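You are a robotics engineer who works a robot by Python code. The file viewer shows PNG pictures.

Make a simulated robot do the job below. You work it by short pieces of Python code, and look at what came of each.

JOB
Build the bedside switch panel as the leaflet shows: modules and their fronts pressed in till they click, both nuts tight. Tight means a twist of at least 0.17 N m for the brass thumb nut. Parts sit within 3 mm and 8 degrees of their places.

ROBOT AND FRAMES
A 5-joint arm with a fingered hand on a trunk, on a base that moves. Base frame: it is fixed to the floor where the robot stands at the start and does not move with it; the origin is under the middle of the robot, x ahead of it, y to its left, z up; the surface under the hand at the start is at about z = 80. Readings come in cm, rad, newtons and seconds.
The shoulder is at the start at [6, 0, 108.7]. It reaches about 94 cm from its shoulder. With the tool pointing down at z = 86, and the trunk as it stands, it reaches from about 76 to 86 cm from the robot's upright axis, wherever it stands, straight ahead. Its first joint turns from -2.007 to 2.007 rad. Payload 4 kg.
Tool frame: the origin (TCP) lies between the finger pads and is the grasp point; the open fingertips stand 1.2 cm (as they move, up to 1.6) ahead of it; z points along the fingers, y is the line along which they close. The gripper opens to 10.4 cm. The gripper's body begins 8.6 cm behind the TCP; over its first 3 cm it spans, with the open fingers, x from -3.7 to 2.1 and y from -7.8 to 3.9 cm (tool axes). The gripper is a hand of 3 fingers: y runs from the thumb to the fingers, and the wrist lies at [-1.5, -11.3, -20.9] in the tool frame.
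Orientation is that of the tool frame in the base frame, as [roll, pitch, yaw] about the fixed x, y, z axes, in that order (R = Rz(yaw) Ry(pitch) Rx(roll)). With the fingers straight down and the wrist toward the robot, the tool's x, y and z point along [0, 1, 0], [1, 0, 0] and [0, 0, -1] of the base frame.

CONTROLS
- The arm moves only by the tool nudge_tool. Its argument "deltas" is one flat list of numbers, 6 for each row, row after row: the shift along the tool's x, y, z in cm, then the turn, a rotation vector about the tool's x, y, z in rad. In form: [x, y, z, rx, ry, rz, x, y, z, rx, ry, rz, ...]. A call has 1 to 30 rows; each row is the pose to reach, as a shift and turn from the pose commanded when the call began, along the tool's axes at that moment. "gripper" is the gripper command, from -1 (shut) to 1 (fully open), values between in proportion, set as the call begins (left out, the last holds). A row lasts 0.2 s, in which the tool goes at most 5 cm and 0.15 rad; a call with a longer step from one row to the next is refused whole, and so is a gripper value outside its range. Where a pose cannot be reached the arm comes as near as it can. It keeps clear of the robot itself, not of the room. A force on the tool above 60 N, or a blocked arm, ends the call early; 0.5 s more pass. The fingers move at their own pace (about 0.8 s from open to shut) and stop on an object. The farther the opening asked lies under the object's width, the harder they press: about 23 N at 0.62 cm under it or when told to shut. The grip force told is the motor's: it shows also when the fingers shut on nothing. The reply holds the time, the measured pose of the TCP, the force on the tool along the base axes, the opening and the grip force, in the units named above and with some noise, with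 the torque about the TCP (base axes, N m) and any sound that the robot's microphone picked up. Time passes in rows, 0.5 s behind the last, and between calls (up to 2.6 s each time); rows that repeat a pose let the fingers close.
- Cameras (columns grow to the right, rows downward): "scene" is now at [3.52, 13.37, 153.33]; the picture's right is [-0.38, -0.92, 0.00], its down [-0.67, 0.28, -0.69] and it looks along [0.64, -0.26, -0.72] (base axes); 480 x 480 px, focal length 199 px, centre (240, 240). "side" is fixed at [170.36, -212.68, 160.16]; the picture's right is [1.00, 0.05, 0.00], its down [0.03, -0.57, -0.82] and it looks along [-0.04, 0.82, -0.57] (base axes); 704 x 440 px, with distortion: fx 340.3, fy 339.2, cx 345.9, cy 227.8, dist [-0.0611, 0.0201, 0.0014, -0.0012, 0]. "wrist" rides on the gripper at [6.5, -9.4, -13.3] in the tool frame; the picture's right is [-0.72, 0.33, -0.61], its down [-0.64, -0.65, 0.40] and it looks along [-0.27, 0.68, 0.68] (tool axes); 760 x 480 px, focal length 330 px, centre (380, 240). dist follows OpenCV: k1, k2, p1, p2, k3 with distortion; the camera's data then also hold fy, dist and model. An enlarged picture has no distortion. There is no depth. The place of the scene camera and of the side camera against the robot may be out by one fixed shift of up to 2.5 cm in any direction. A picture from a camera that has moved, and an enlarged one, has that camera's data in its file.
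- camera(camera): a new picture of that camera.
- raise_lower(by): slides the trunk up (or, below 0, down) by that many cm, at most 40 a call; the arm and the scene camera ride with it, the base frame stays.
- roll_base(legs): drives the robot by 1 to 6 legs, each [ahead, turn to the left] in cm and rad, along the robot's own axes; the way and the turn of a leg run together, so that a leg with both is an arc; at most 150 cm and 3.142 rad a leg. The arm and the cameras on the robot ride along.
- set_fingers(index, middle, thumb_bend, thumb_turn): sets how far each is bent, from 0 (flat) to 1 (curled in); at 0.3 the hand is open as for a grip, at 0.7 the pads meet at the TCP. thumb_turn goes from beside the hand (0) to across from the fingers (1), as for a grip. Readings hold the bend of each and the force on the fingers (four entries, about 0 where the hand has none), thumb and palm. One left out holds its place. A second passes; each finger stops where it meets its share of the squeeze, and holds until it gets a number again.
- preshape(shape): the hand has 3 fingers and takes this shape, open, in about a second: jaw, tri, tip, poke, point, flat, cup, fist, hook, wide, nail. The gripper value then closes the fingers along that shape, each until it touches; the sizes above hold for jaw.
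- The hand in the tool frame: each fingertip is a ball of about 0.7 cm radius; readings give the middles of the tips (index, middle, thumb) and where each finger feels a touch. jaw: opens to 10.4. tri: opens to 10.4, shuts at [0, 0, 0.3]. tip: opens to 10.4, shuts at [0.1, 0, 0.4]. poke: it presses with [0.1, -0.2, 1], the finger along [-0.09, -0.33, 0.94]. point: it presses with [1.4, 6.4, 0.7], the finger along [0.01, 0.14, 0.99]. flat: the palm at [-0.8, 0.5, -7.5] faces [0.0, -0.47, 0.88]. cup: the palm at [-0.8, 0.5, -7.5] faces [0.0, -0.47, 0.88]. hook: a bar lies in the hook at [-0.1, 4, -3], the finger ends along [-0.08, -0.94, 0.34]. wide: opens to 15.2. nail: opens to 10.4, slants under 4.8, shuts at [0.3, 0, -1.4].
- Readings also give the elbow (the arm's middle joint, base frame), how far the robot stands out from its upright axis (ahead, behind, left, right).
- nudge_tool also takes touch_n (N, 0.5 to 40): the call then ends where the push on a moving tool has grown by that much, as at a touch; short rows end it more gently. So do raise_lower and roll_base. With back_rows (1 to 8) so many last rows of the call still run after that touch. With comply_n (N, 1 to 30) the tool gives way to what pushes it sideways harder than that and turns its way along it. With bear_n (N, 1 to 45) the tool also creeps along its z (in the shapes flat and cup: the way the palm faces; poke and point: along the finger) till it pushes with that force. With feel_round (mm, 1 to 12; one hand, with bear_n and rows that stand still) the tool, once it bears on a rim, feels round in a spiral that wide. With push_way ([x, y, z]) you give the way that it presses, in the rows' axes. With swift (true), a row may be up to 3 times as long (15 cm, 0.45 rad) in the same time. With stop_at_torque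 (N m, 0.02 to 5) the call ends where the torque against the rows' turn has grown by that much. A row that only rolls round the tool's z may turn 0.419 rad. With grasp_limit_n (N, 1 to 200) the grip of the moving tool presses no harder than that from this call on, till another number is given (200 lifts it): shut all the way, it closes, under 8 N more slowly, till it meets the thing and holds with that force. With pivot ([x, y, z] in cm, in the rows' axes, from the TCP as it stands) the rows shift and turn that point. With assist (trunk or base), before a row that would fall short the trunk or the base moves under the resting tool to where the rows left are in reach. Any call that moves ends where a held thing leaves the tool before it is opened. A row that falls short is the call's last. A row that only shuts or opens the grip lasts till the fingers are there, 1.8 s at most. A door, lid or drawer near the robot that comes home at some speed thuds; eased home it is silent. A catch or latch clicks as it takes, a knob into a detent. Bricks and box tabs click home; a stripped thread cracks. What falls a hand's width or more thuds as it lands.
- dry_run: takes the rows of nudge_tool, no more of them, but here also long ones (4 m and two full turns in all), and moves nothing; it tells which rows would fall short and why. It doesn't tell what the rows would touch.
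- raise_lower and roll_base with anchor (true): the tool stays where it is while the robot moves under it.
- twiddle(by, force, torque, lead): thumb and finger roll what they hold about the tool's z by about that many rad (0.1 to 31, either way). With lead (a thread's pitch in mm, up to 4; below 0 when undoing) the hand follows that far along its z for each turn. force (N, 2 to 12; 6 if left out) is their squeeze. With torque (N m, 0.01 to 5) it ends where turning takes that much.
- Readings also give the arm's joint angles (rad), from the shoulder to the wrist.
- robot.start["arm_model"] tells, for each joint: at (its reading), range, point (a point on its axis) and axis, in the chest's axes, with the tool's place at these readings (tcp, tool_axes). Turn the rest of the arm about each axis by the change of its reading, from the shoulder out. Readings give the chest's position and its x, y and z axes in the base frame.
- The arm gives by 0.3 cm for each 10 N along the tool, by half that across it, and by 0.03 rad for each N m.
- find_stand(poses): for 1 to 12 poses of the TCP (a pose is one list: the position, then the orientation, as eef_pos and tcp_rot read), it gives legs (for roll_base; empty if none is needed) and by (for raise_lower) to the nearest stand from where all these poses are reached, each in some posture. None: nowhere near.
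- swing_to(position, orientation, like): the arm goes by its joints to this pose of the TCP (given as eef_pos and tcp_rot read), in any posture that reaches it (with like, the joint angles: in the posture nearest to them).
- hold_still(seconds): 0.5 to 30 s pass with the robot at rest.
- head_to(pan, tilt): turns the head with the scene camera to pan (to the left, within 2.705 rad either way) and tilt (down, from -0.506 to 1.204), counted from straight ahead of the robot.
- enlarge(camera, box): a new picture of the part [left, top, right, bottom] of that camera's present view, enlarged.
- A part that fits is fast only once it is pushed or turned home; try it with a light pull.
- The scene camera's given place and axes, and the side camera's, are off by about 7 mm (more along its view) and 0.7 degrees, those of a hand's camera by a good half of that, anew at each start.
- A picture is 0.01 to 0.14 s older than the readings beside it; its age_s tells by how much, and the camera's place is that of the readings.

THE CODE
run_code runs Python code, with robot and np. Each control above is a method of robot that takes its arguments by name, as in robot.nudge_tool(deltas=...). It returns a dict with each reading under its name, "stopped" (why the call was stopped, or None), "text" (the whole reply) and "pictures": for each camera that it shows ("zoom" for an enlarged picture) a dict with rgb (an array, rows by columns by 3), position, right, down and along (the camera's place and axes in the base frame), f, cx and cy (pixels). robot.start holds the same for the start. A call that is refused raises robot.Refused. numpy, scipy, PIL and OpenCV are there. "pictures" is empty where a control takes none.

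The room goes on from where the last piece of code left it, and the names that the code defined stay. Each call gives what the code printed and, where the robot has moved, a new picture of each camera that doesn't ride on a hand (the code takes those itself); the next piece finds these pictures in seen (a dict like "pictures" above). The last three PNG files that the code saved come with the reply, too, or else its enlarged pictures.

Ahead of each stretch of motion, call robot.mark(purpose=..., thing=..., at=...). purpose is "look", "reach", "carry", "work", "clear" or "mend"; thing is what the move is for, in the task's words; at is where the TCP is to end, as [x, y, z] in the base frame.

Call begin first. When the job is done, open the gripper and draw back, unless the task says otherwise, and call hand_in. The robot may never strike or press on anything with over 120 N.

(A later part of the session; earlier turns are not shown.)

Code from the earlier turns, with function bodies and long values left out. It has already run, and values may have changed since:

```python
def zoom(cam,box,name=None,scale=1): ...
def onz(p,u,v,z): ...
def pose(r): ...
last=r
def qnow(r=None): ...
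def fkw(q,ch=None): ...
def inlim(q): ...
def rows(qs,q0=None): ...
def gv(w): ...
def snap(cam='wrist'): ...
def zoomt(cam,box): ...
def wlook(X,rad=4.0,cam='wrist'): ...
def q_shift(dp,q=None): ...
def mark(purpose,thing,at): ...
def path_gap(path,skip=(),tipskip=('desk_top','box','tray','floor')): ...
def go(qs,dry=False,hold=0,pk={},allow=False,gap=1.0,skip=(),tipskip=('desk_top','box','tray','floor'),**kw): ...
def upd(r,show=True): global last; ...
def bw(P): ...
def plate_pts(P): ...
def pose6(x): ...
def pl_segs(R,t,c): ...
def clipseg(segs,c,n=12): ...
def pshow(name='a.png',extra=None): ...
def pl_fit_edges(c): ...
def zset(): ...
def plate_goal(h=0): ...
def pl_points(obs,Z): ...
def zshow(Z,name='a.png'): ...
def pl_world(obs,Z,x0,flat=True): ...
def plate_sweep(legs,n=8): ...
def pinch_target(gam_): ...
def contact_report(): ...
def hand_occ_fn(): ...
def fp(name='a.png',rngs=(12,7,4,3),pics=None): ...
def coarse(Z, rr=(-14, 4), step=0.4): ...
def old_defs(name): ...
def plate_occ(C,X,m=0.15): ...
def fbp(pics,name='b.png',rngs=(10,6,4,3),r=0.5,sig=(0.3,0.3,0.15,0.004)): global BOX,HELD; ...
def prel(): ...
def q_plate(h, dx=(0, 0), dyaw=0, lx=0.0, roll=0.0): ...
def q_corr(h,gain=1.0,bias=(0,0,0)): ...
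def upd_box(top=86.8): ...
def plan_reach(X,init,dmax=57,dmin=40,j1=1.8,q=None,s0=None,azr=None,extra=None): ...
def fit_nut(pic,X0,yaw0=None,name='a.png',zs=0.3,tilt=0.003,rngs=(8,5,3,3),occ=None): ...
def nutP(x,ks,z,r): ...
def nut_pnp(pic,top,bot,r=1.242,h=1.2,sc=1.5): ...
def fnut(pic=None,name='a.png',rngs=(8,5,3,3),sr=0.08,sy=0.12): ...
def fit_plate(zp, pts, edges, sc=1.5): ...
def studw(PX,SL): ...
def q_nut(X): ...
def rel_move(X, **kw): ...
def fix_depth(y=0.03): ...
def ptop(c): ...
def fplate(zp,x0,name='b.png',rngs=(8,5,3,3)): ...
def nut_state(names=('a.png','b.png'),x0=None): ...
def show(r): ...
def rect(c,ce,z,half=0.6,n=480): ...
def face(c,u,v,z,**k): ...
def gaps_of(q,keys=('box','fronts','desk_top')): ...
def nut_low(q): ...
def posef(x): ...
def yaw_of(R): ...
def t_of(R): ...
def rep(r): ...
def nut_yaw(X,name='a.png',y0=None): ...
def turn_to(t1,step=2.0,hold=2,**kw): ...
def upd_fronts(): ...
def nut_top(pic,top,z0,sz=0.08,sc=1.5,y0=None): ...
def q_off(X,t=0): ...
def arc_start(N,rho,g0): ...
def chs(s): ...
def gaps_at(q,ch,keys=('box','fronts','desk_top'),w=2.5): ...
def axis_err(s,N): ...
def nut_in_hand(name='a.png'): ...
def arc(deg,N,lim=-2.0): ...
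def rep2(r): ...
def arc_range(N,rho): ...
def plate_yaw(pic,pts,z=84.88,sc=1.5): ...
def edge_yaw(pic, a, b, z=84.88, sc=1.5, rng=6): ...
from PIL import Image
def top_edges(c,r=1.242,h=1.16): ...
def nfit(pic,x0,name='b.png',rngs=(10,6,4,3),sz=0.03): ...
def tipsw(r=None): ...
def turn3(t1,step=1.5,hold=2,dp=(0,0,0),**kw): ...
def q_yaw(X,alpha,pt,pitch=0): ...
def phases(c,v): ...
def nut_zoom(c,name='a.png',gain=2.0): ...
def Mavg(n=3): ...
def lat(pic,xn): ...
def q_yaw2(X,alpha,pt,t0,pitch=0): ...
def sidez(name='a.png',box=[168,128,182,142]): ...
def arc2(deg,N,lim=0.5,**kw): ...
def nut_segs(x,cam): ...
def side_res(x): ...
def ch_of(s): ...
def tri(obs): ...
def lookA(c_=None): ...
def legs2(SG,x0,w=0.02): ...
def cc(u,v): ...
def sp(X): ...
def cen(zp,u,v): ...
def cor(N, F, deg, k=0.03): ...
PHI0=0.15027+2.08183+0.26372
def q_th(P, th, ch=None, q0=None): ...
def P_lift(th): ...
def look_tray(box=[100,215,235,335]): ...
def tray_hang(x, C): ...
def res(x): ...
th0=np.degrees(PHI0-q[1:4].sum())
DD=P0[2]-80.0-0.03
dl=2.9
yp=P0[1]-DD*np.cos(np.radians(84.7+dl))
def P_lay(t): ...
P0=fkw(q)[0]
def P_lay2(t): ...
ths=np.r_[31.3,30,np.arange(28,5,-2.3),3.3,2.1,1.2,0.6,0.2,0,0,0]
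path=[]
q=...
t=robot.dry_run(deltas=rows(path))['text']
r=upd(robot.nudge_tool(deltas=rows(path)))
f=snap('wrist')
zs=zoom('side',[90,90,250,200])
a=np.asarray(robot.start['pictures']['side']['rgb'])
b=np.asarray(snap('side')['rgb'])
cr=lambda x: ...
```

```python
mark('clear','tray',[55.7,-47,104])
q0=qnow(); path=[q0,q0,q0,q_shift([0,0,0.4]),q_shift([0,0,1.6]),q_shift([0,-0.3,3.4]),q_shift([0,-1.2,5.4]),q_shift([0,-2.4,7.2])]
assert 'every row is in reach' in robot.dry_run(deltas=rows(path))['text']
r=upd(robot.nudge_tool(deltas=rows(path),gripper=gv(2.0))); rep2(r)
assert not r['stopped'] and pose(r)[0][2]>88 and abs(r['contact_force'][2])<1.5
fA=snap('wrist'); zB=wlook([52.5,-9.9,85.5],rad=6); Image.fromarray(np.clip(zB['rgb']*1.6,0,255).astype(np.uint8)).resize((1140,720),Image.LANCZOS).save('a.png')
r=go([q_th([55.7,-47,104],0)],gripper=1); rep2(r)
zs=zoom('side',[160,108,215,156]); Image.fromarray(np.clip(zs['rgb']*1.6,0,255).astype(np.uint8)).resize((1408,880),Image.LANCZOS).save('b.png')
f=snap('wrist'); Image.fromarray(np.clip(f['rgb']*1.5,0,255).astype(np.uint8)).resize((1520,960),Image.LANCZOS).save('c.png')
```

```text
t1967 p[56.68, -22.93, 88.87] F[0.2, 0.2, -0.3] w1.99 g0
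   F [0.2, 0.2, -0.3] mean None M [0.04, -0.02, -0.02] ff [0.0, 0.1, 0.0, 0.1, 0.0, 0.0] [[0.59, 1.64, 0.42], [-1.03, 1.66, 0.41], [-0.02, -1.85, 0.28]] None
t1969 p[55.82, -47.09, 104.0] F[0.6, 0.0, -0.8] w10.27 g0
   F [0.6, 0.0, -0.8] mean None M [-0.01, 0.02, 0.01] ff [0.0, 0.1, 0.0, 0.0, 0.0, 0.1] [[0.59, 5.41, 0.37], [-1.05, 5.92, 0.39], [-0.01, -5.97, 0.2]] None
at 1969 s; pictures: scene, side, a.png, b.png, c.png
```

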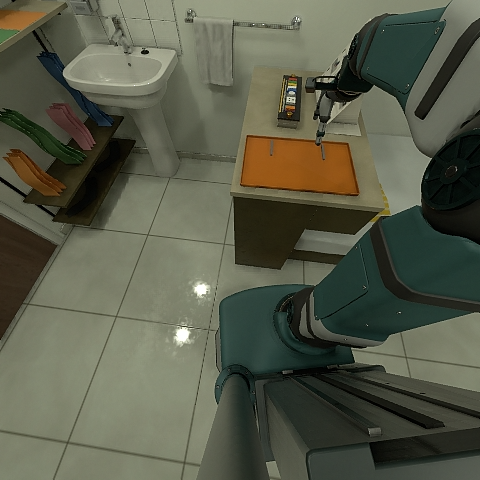

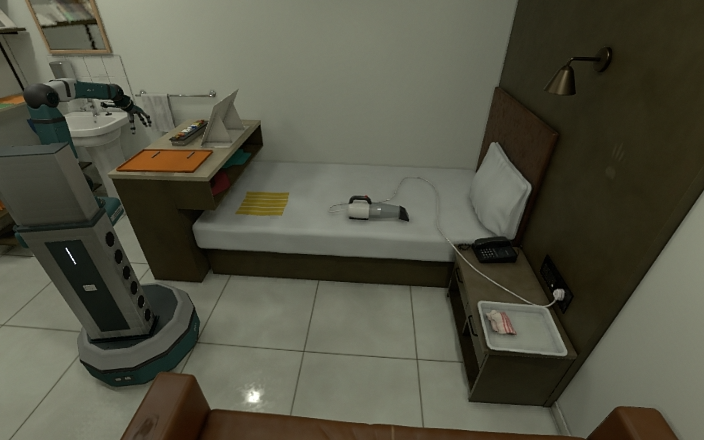

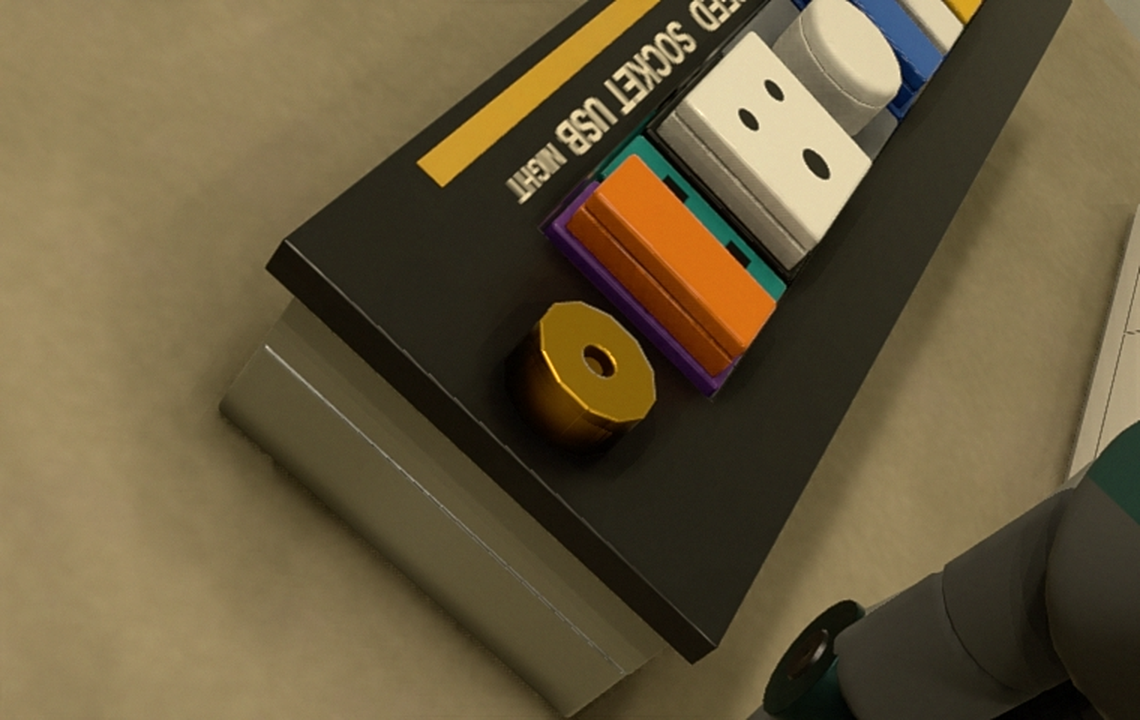

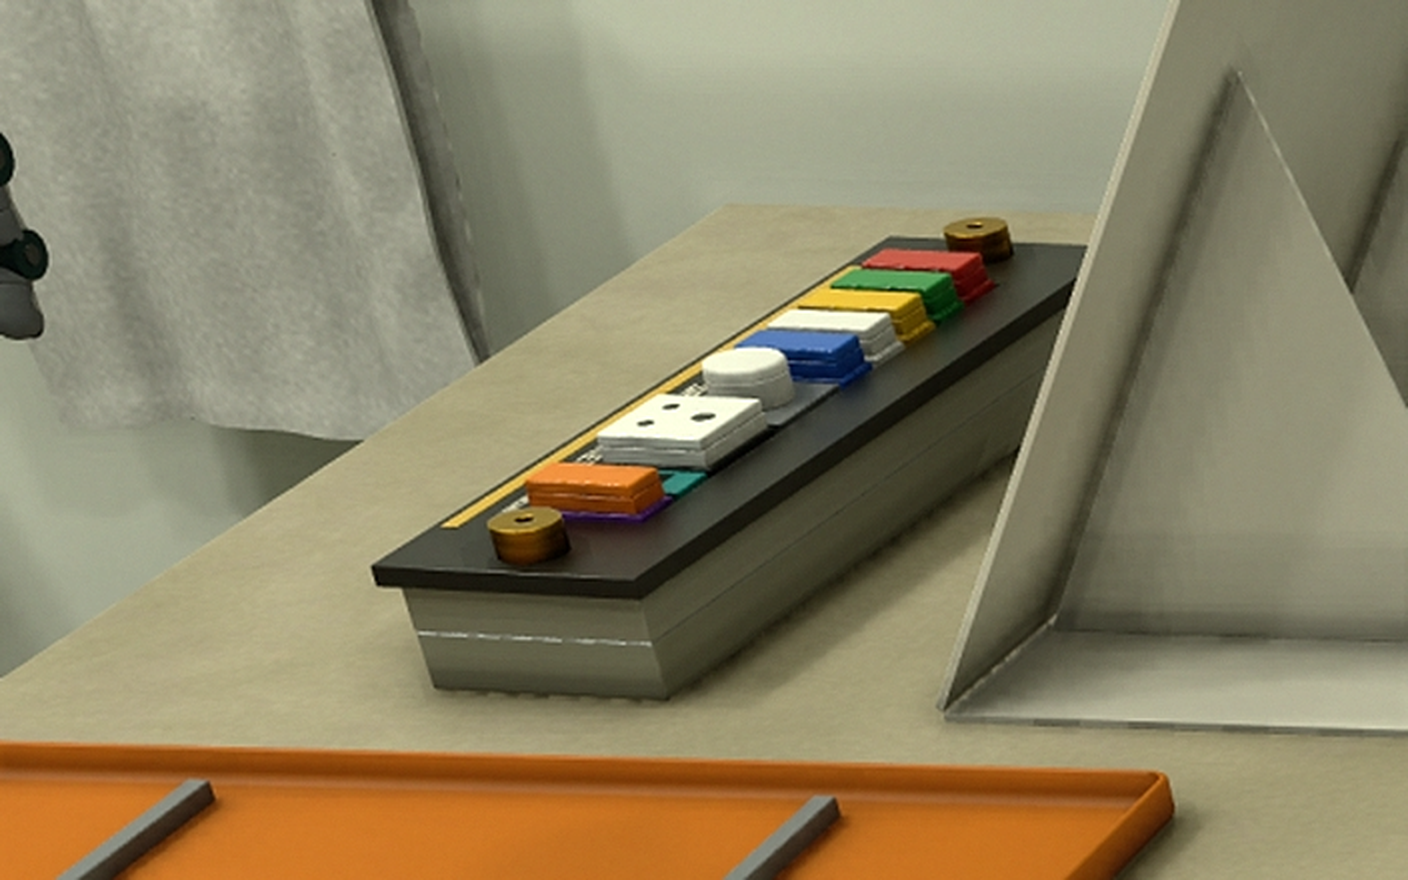

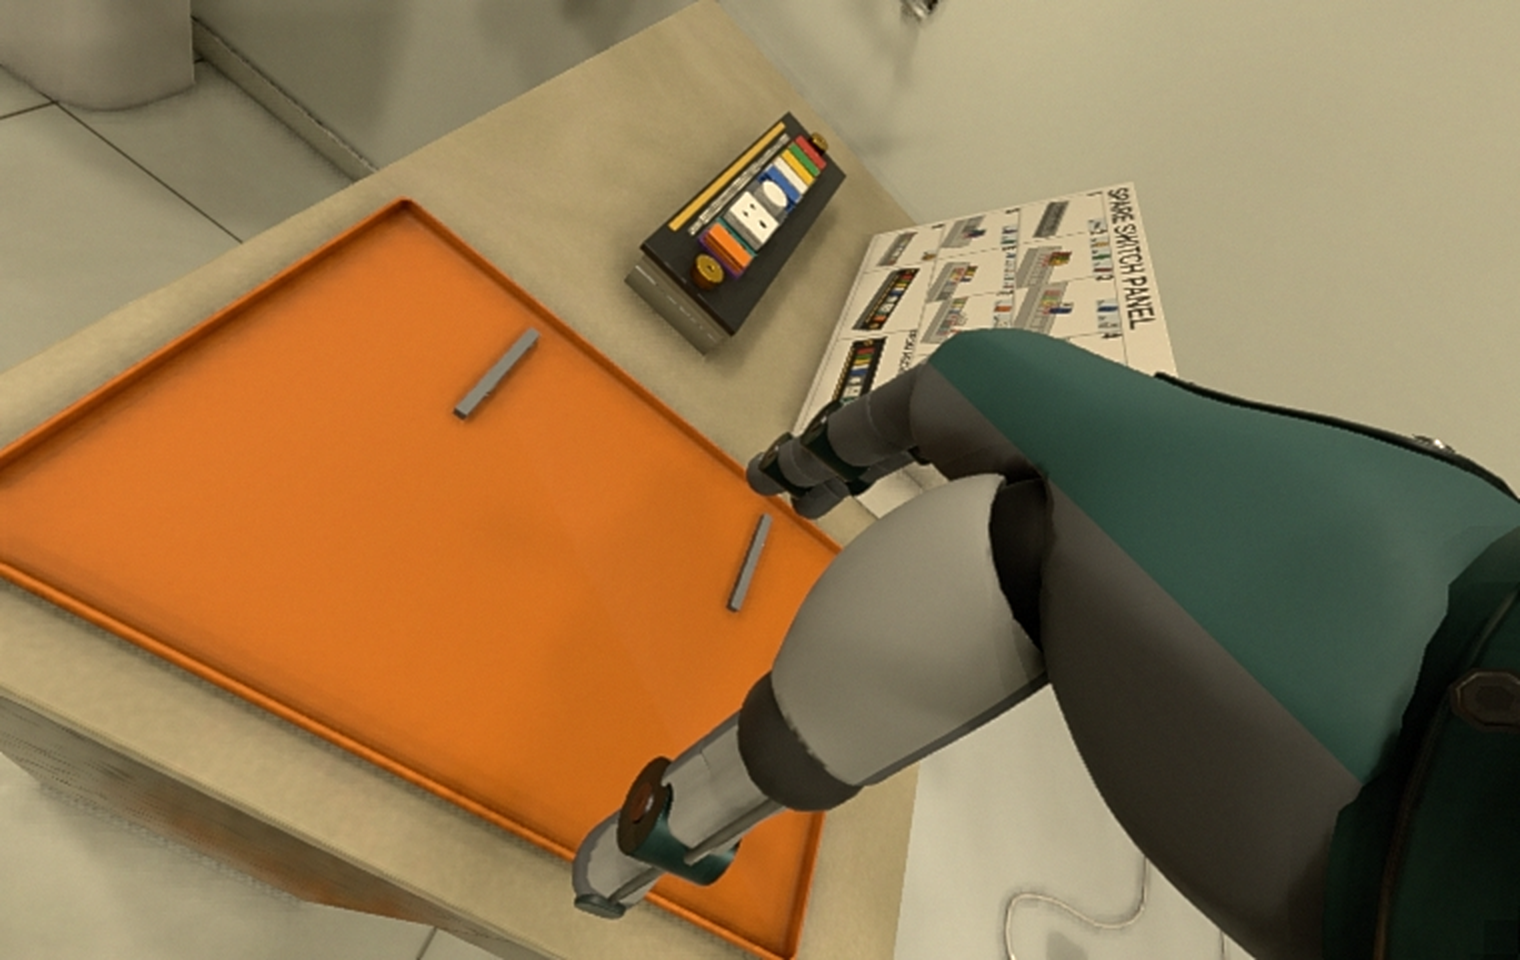

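```python
top={0:(551,303),1:(581,302),2:(613,317),3:(640,345),4:(655,378),5:(656,406),6:(643,420),7:(618,422),8:(588,408),9:(560,382),10:(541,349),11:(538,320)}
xb=nut_top(zB,top,84.85,sz=0.1)
y1=edge_yaw(zB,(720,638),(1060,25),z=xb[2]); y2=edge_yaw(zB,(295,234),(575,10),z=xb[2]); print('plate',y1,y2,'nut rel',(np.degrees(xb[3])-(y1+y2)/2)%30)
z=zoomt('wrist',[395,85,595,211]); Image.fromarray(np.clip(z['rgb']*1.4,0,255).astype(np.uint8)).resize((1520,960),Image.LANCZOS).save('a.png')
z=zoomt('scene',[255,65,325,135]); Image.fromarray(np.clip(z['rgb']*1.5,0,255).astype(np.uint8)).resize((960,960),Image.LANCZOS).save('b.png')
```

```text
nut [ 52.495 -10.219  85.01 ] vertex 0 at 160.9 res 1.01
plate -3.8171838321856626 -4.04491024816474 nut rel 14.85033115409695
at 1969 s; pictures: a.png, b.png
```

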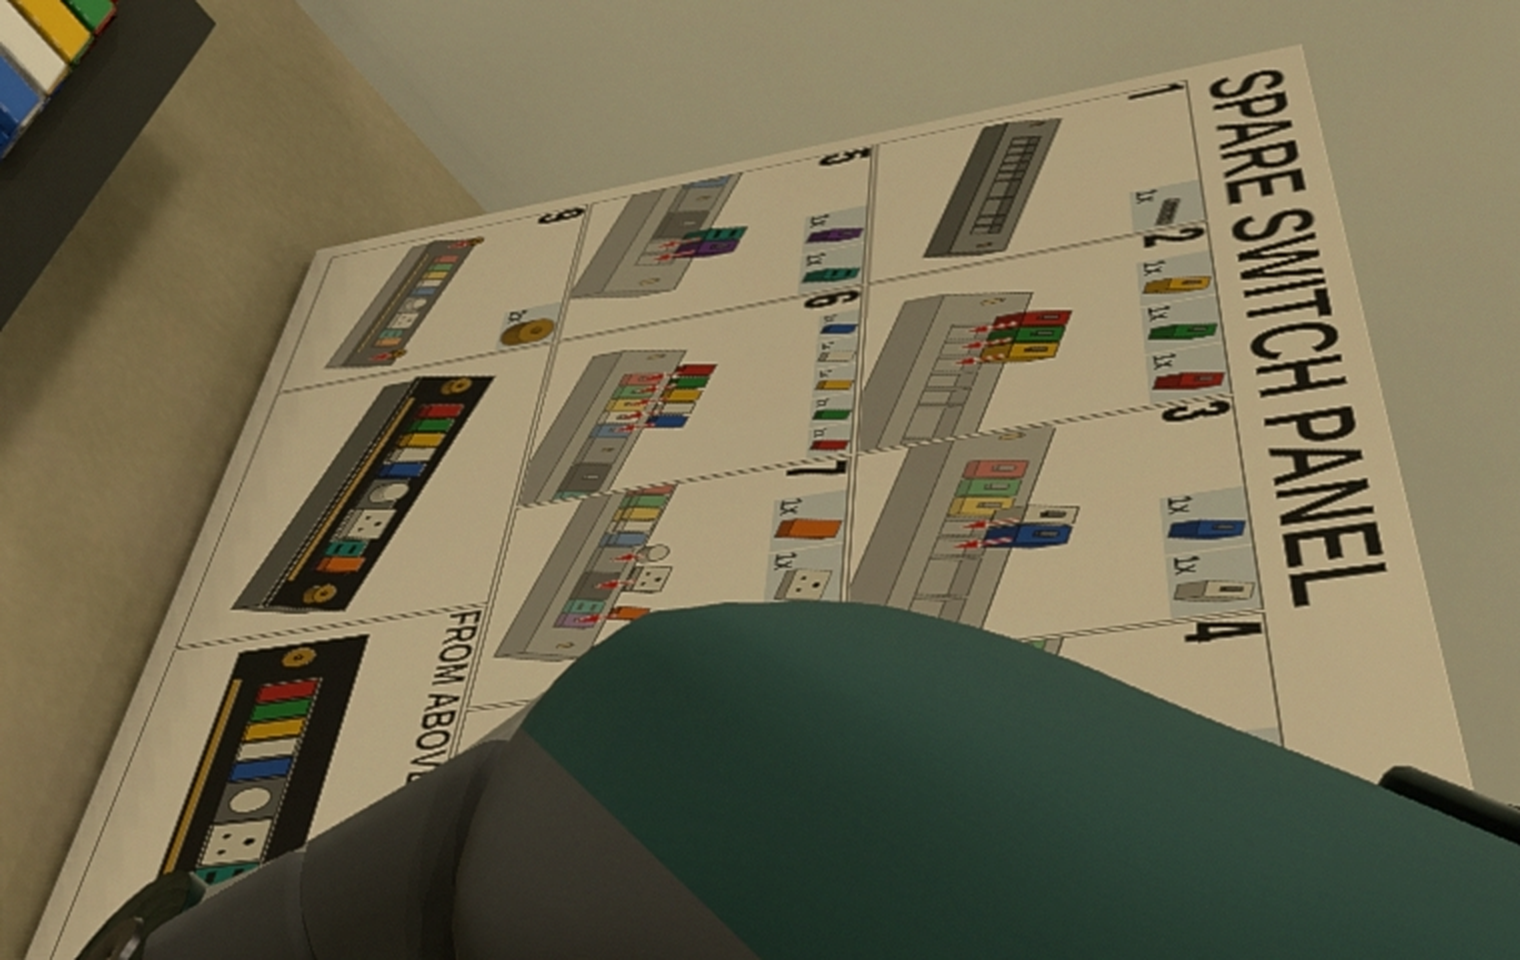

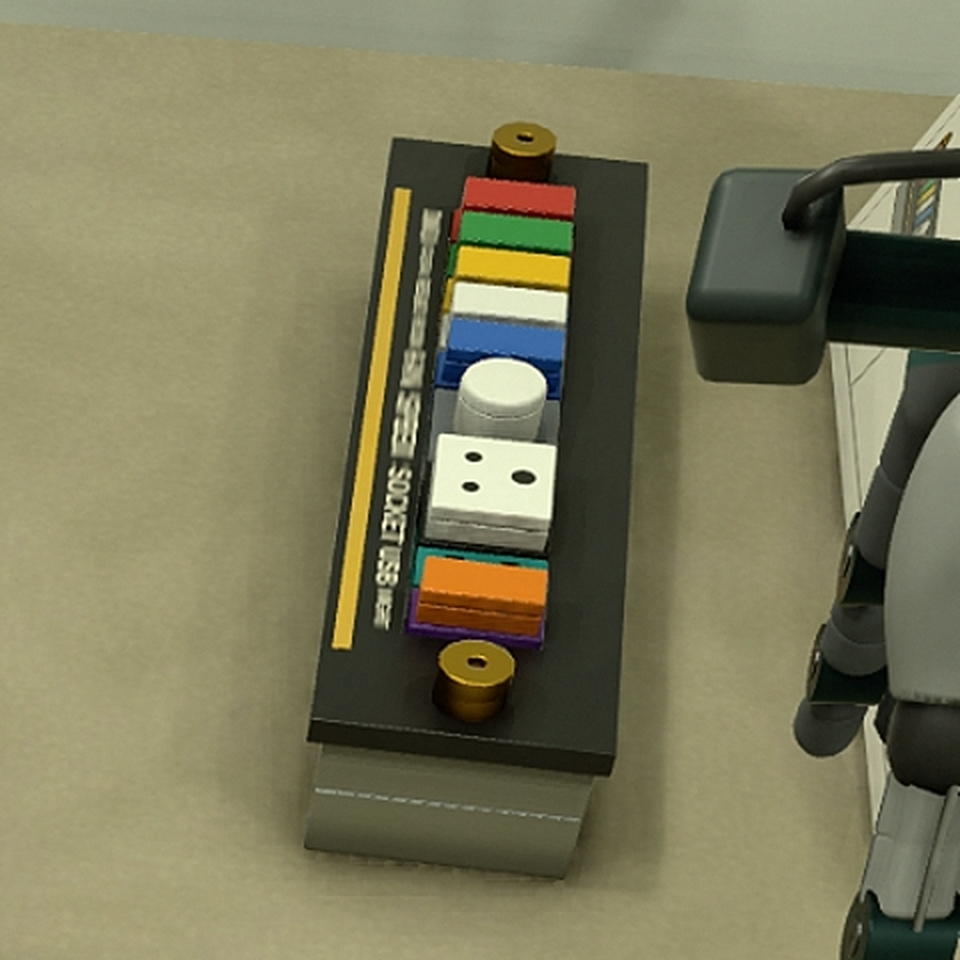

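Request:
hand_in()

```text
Handed in.
```

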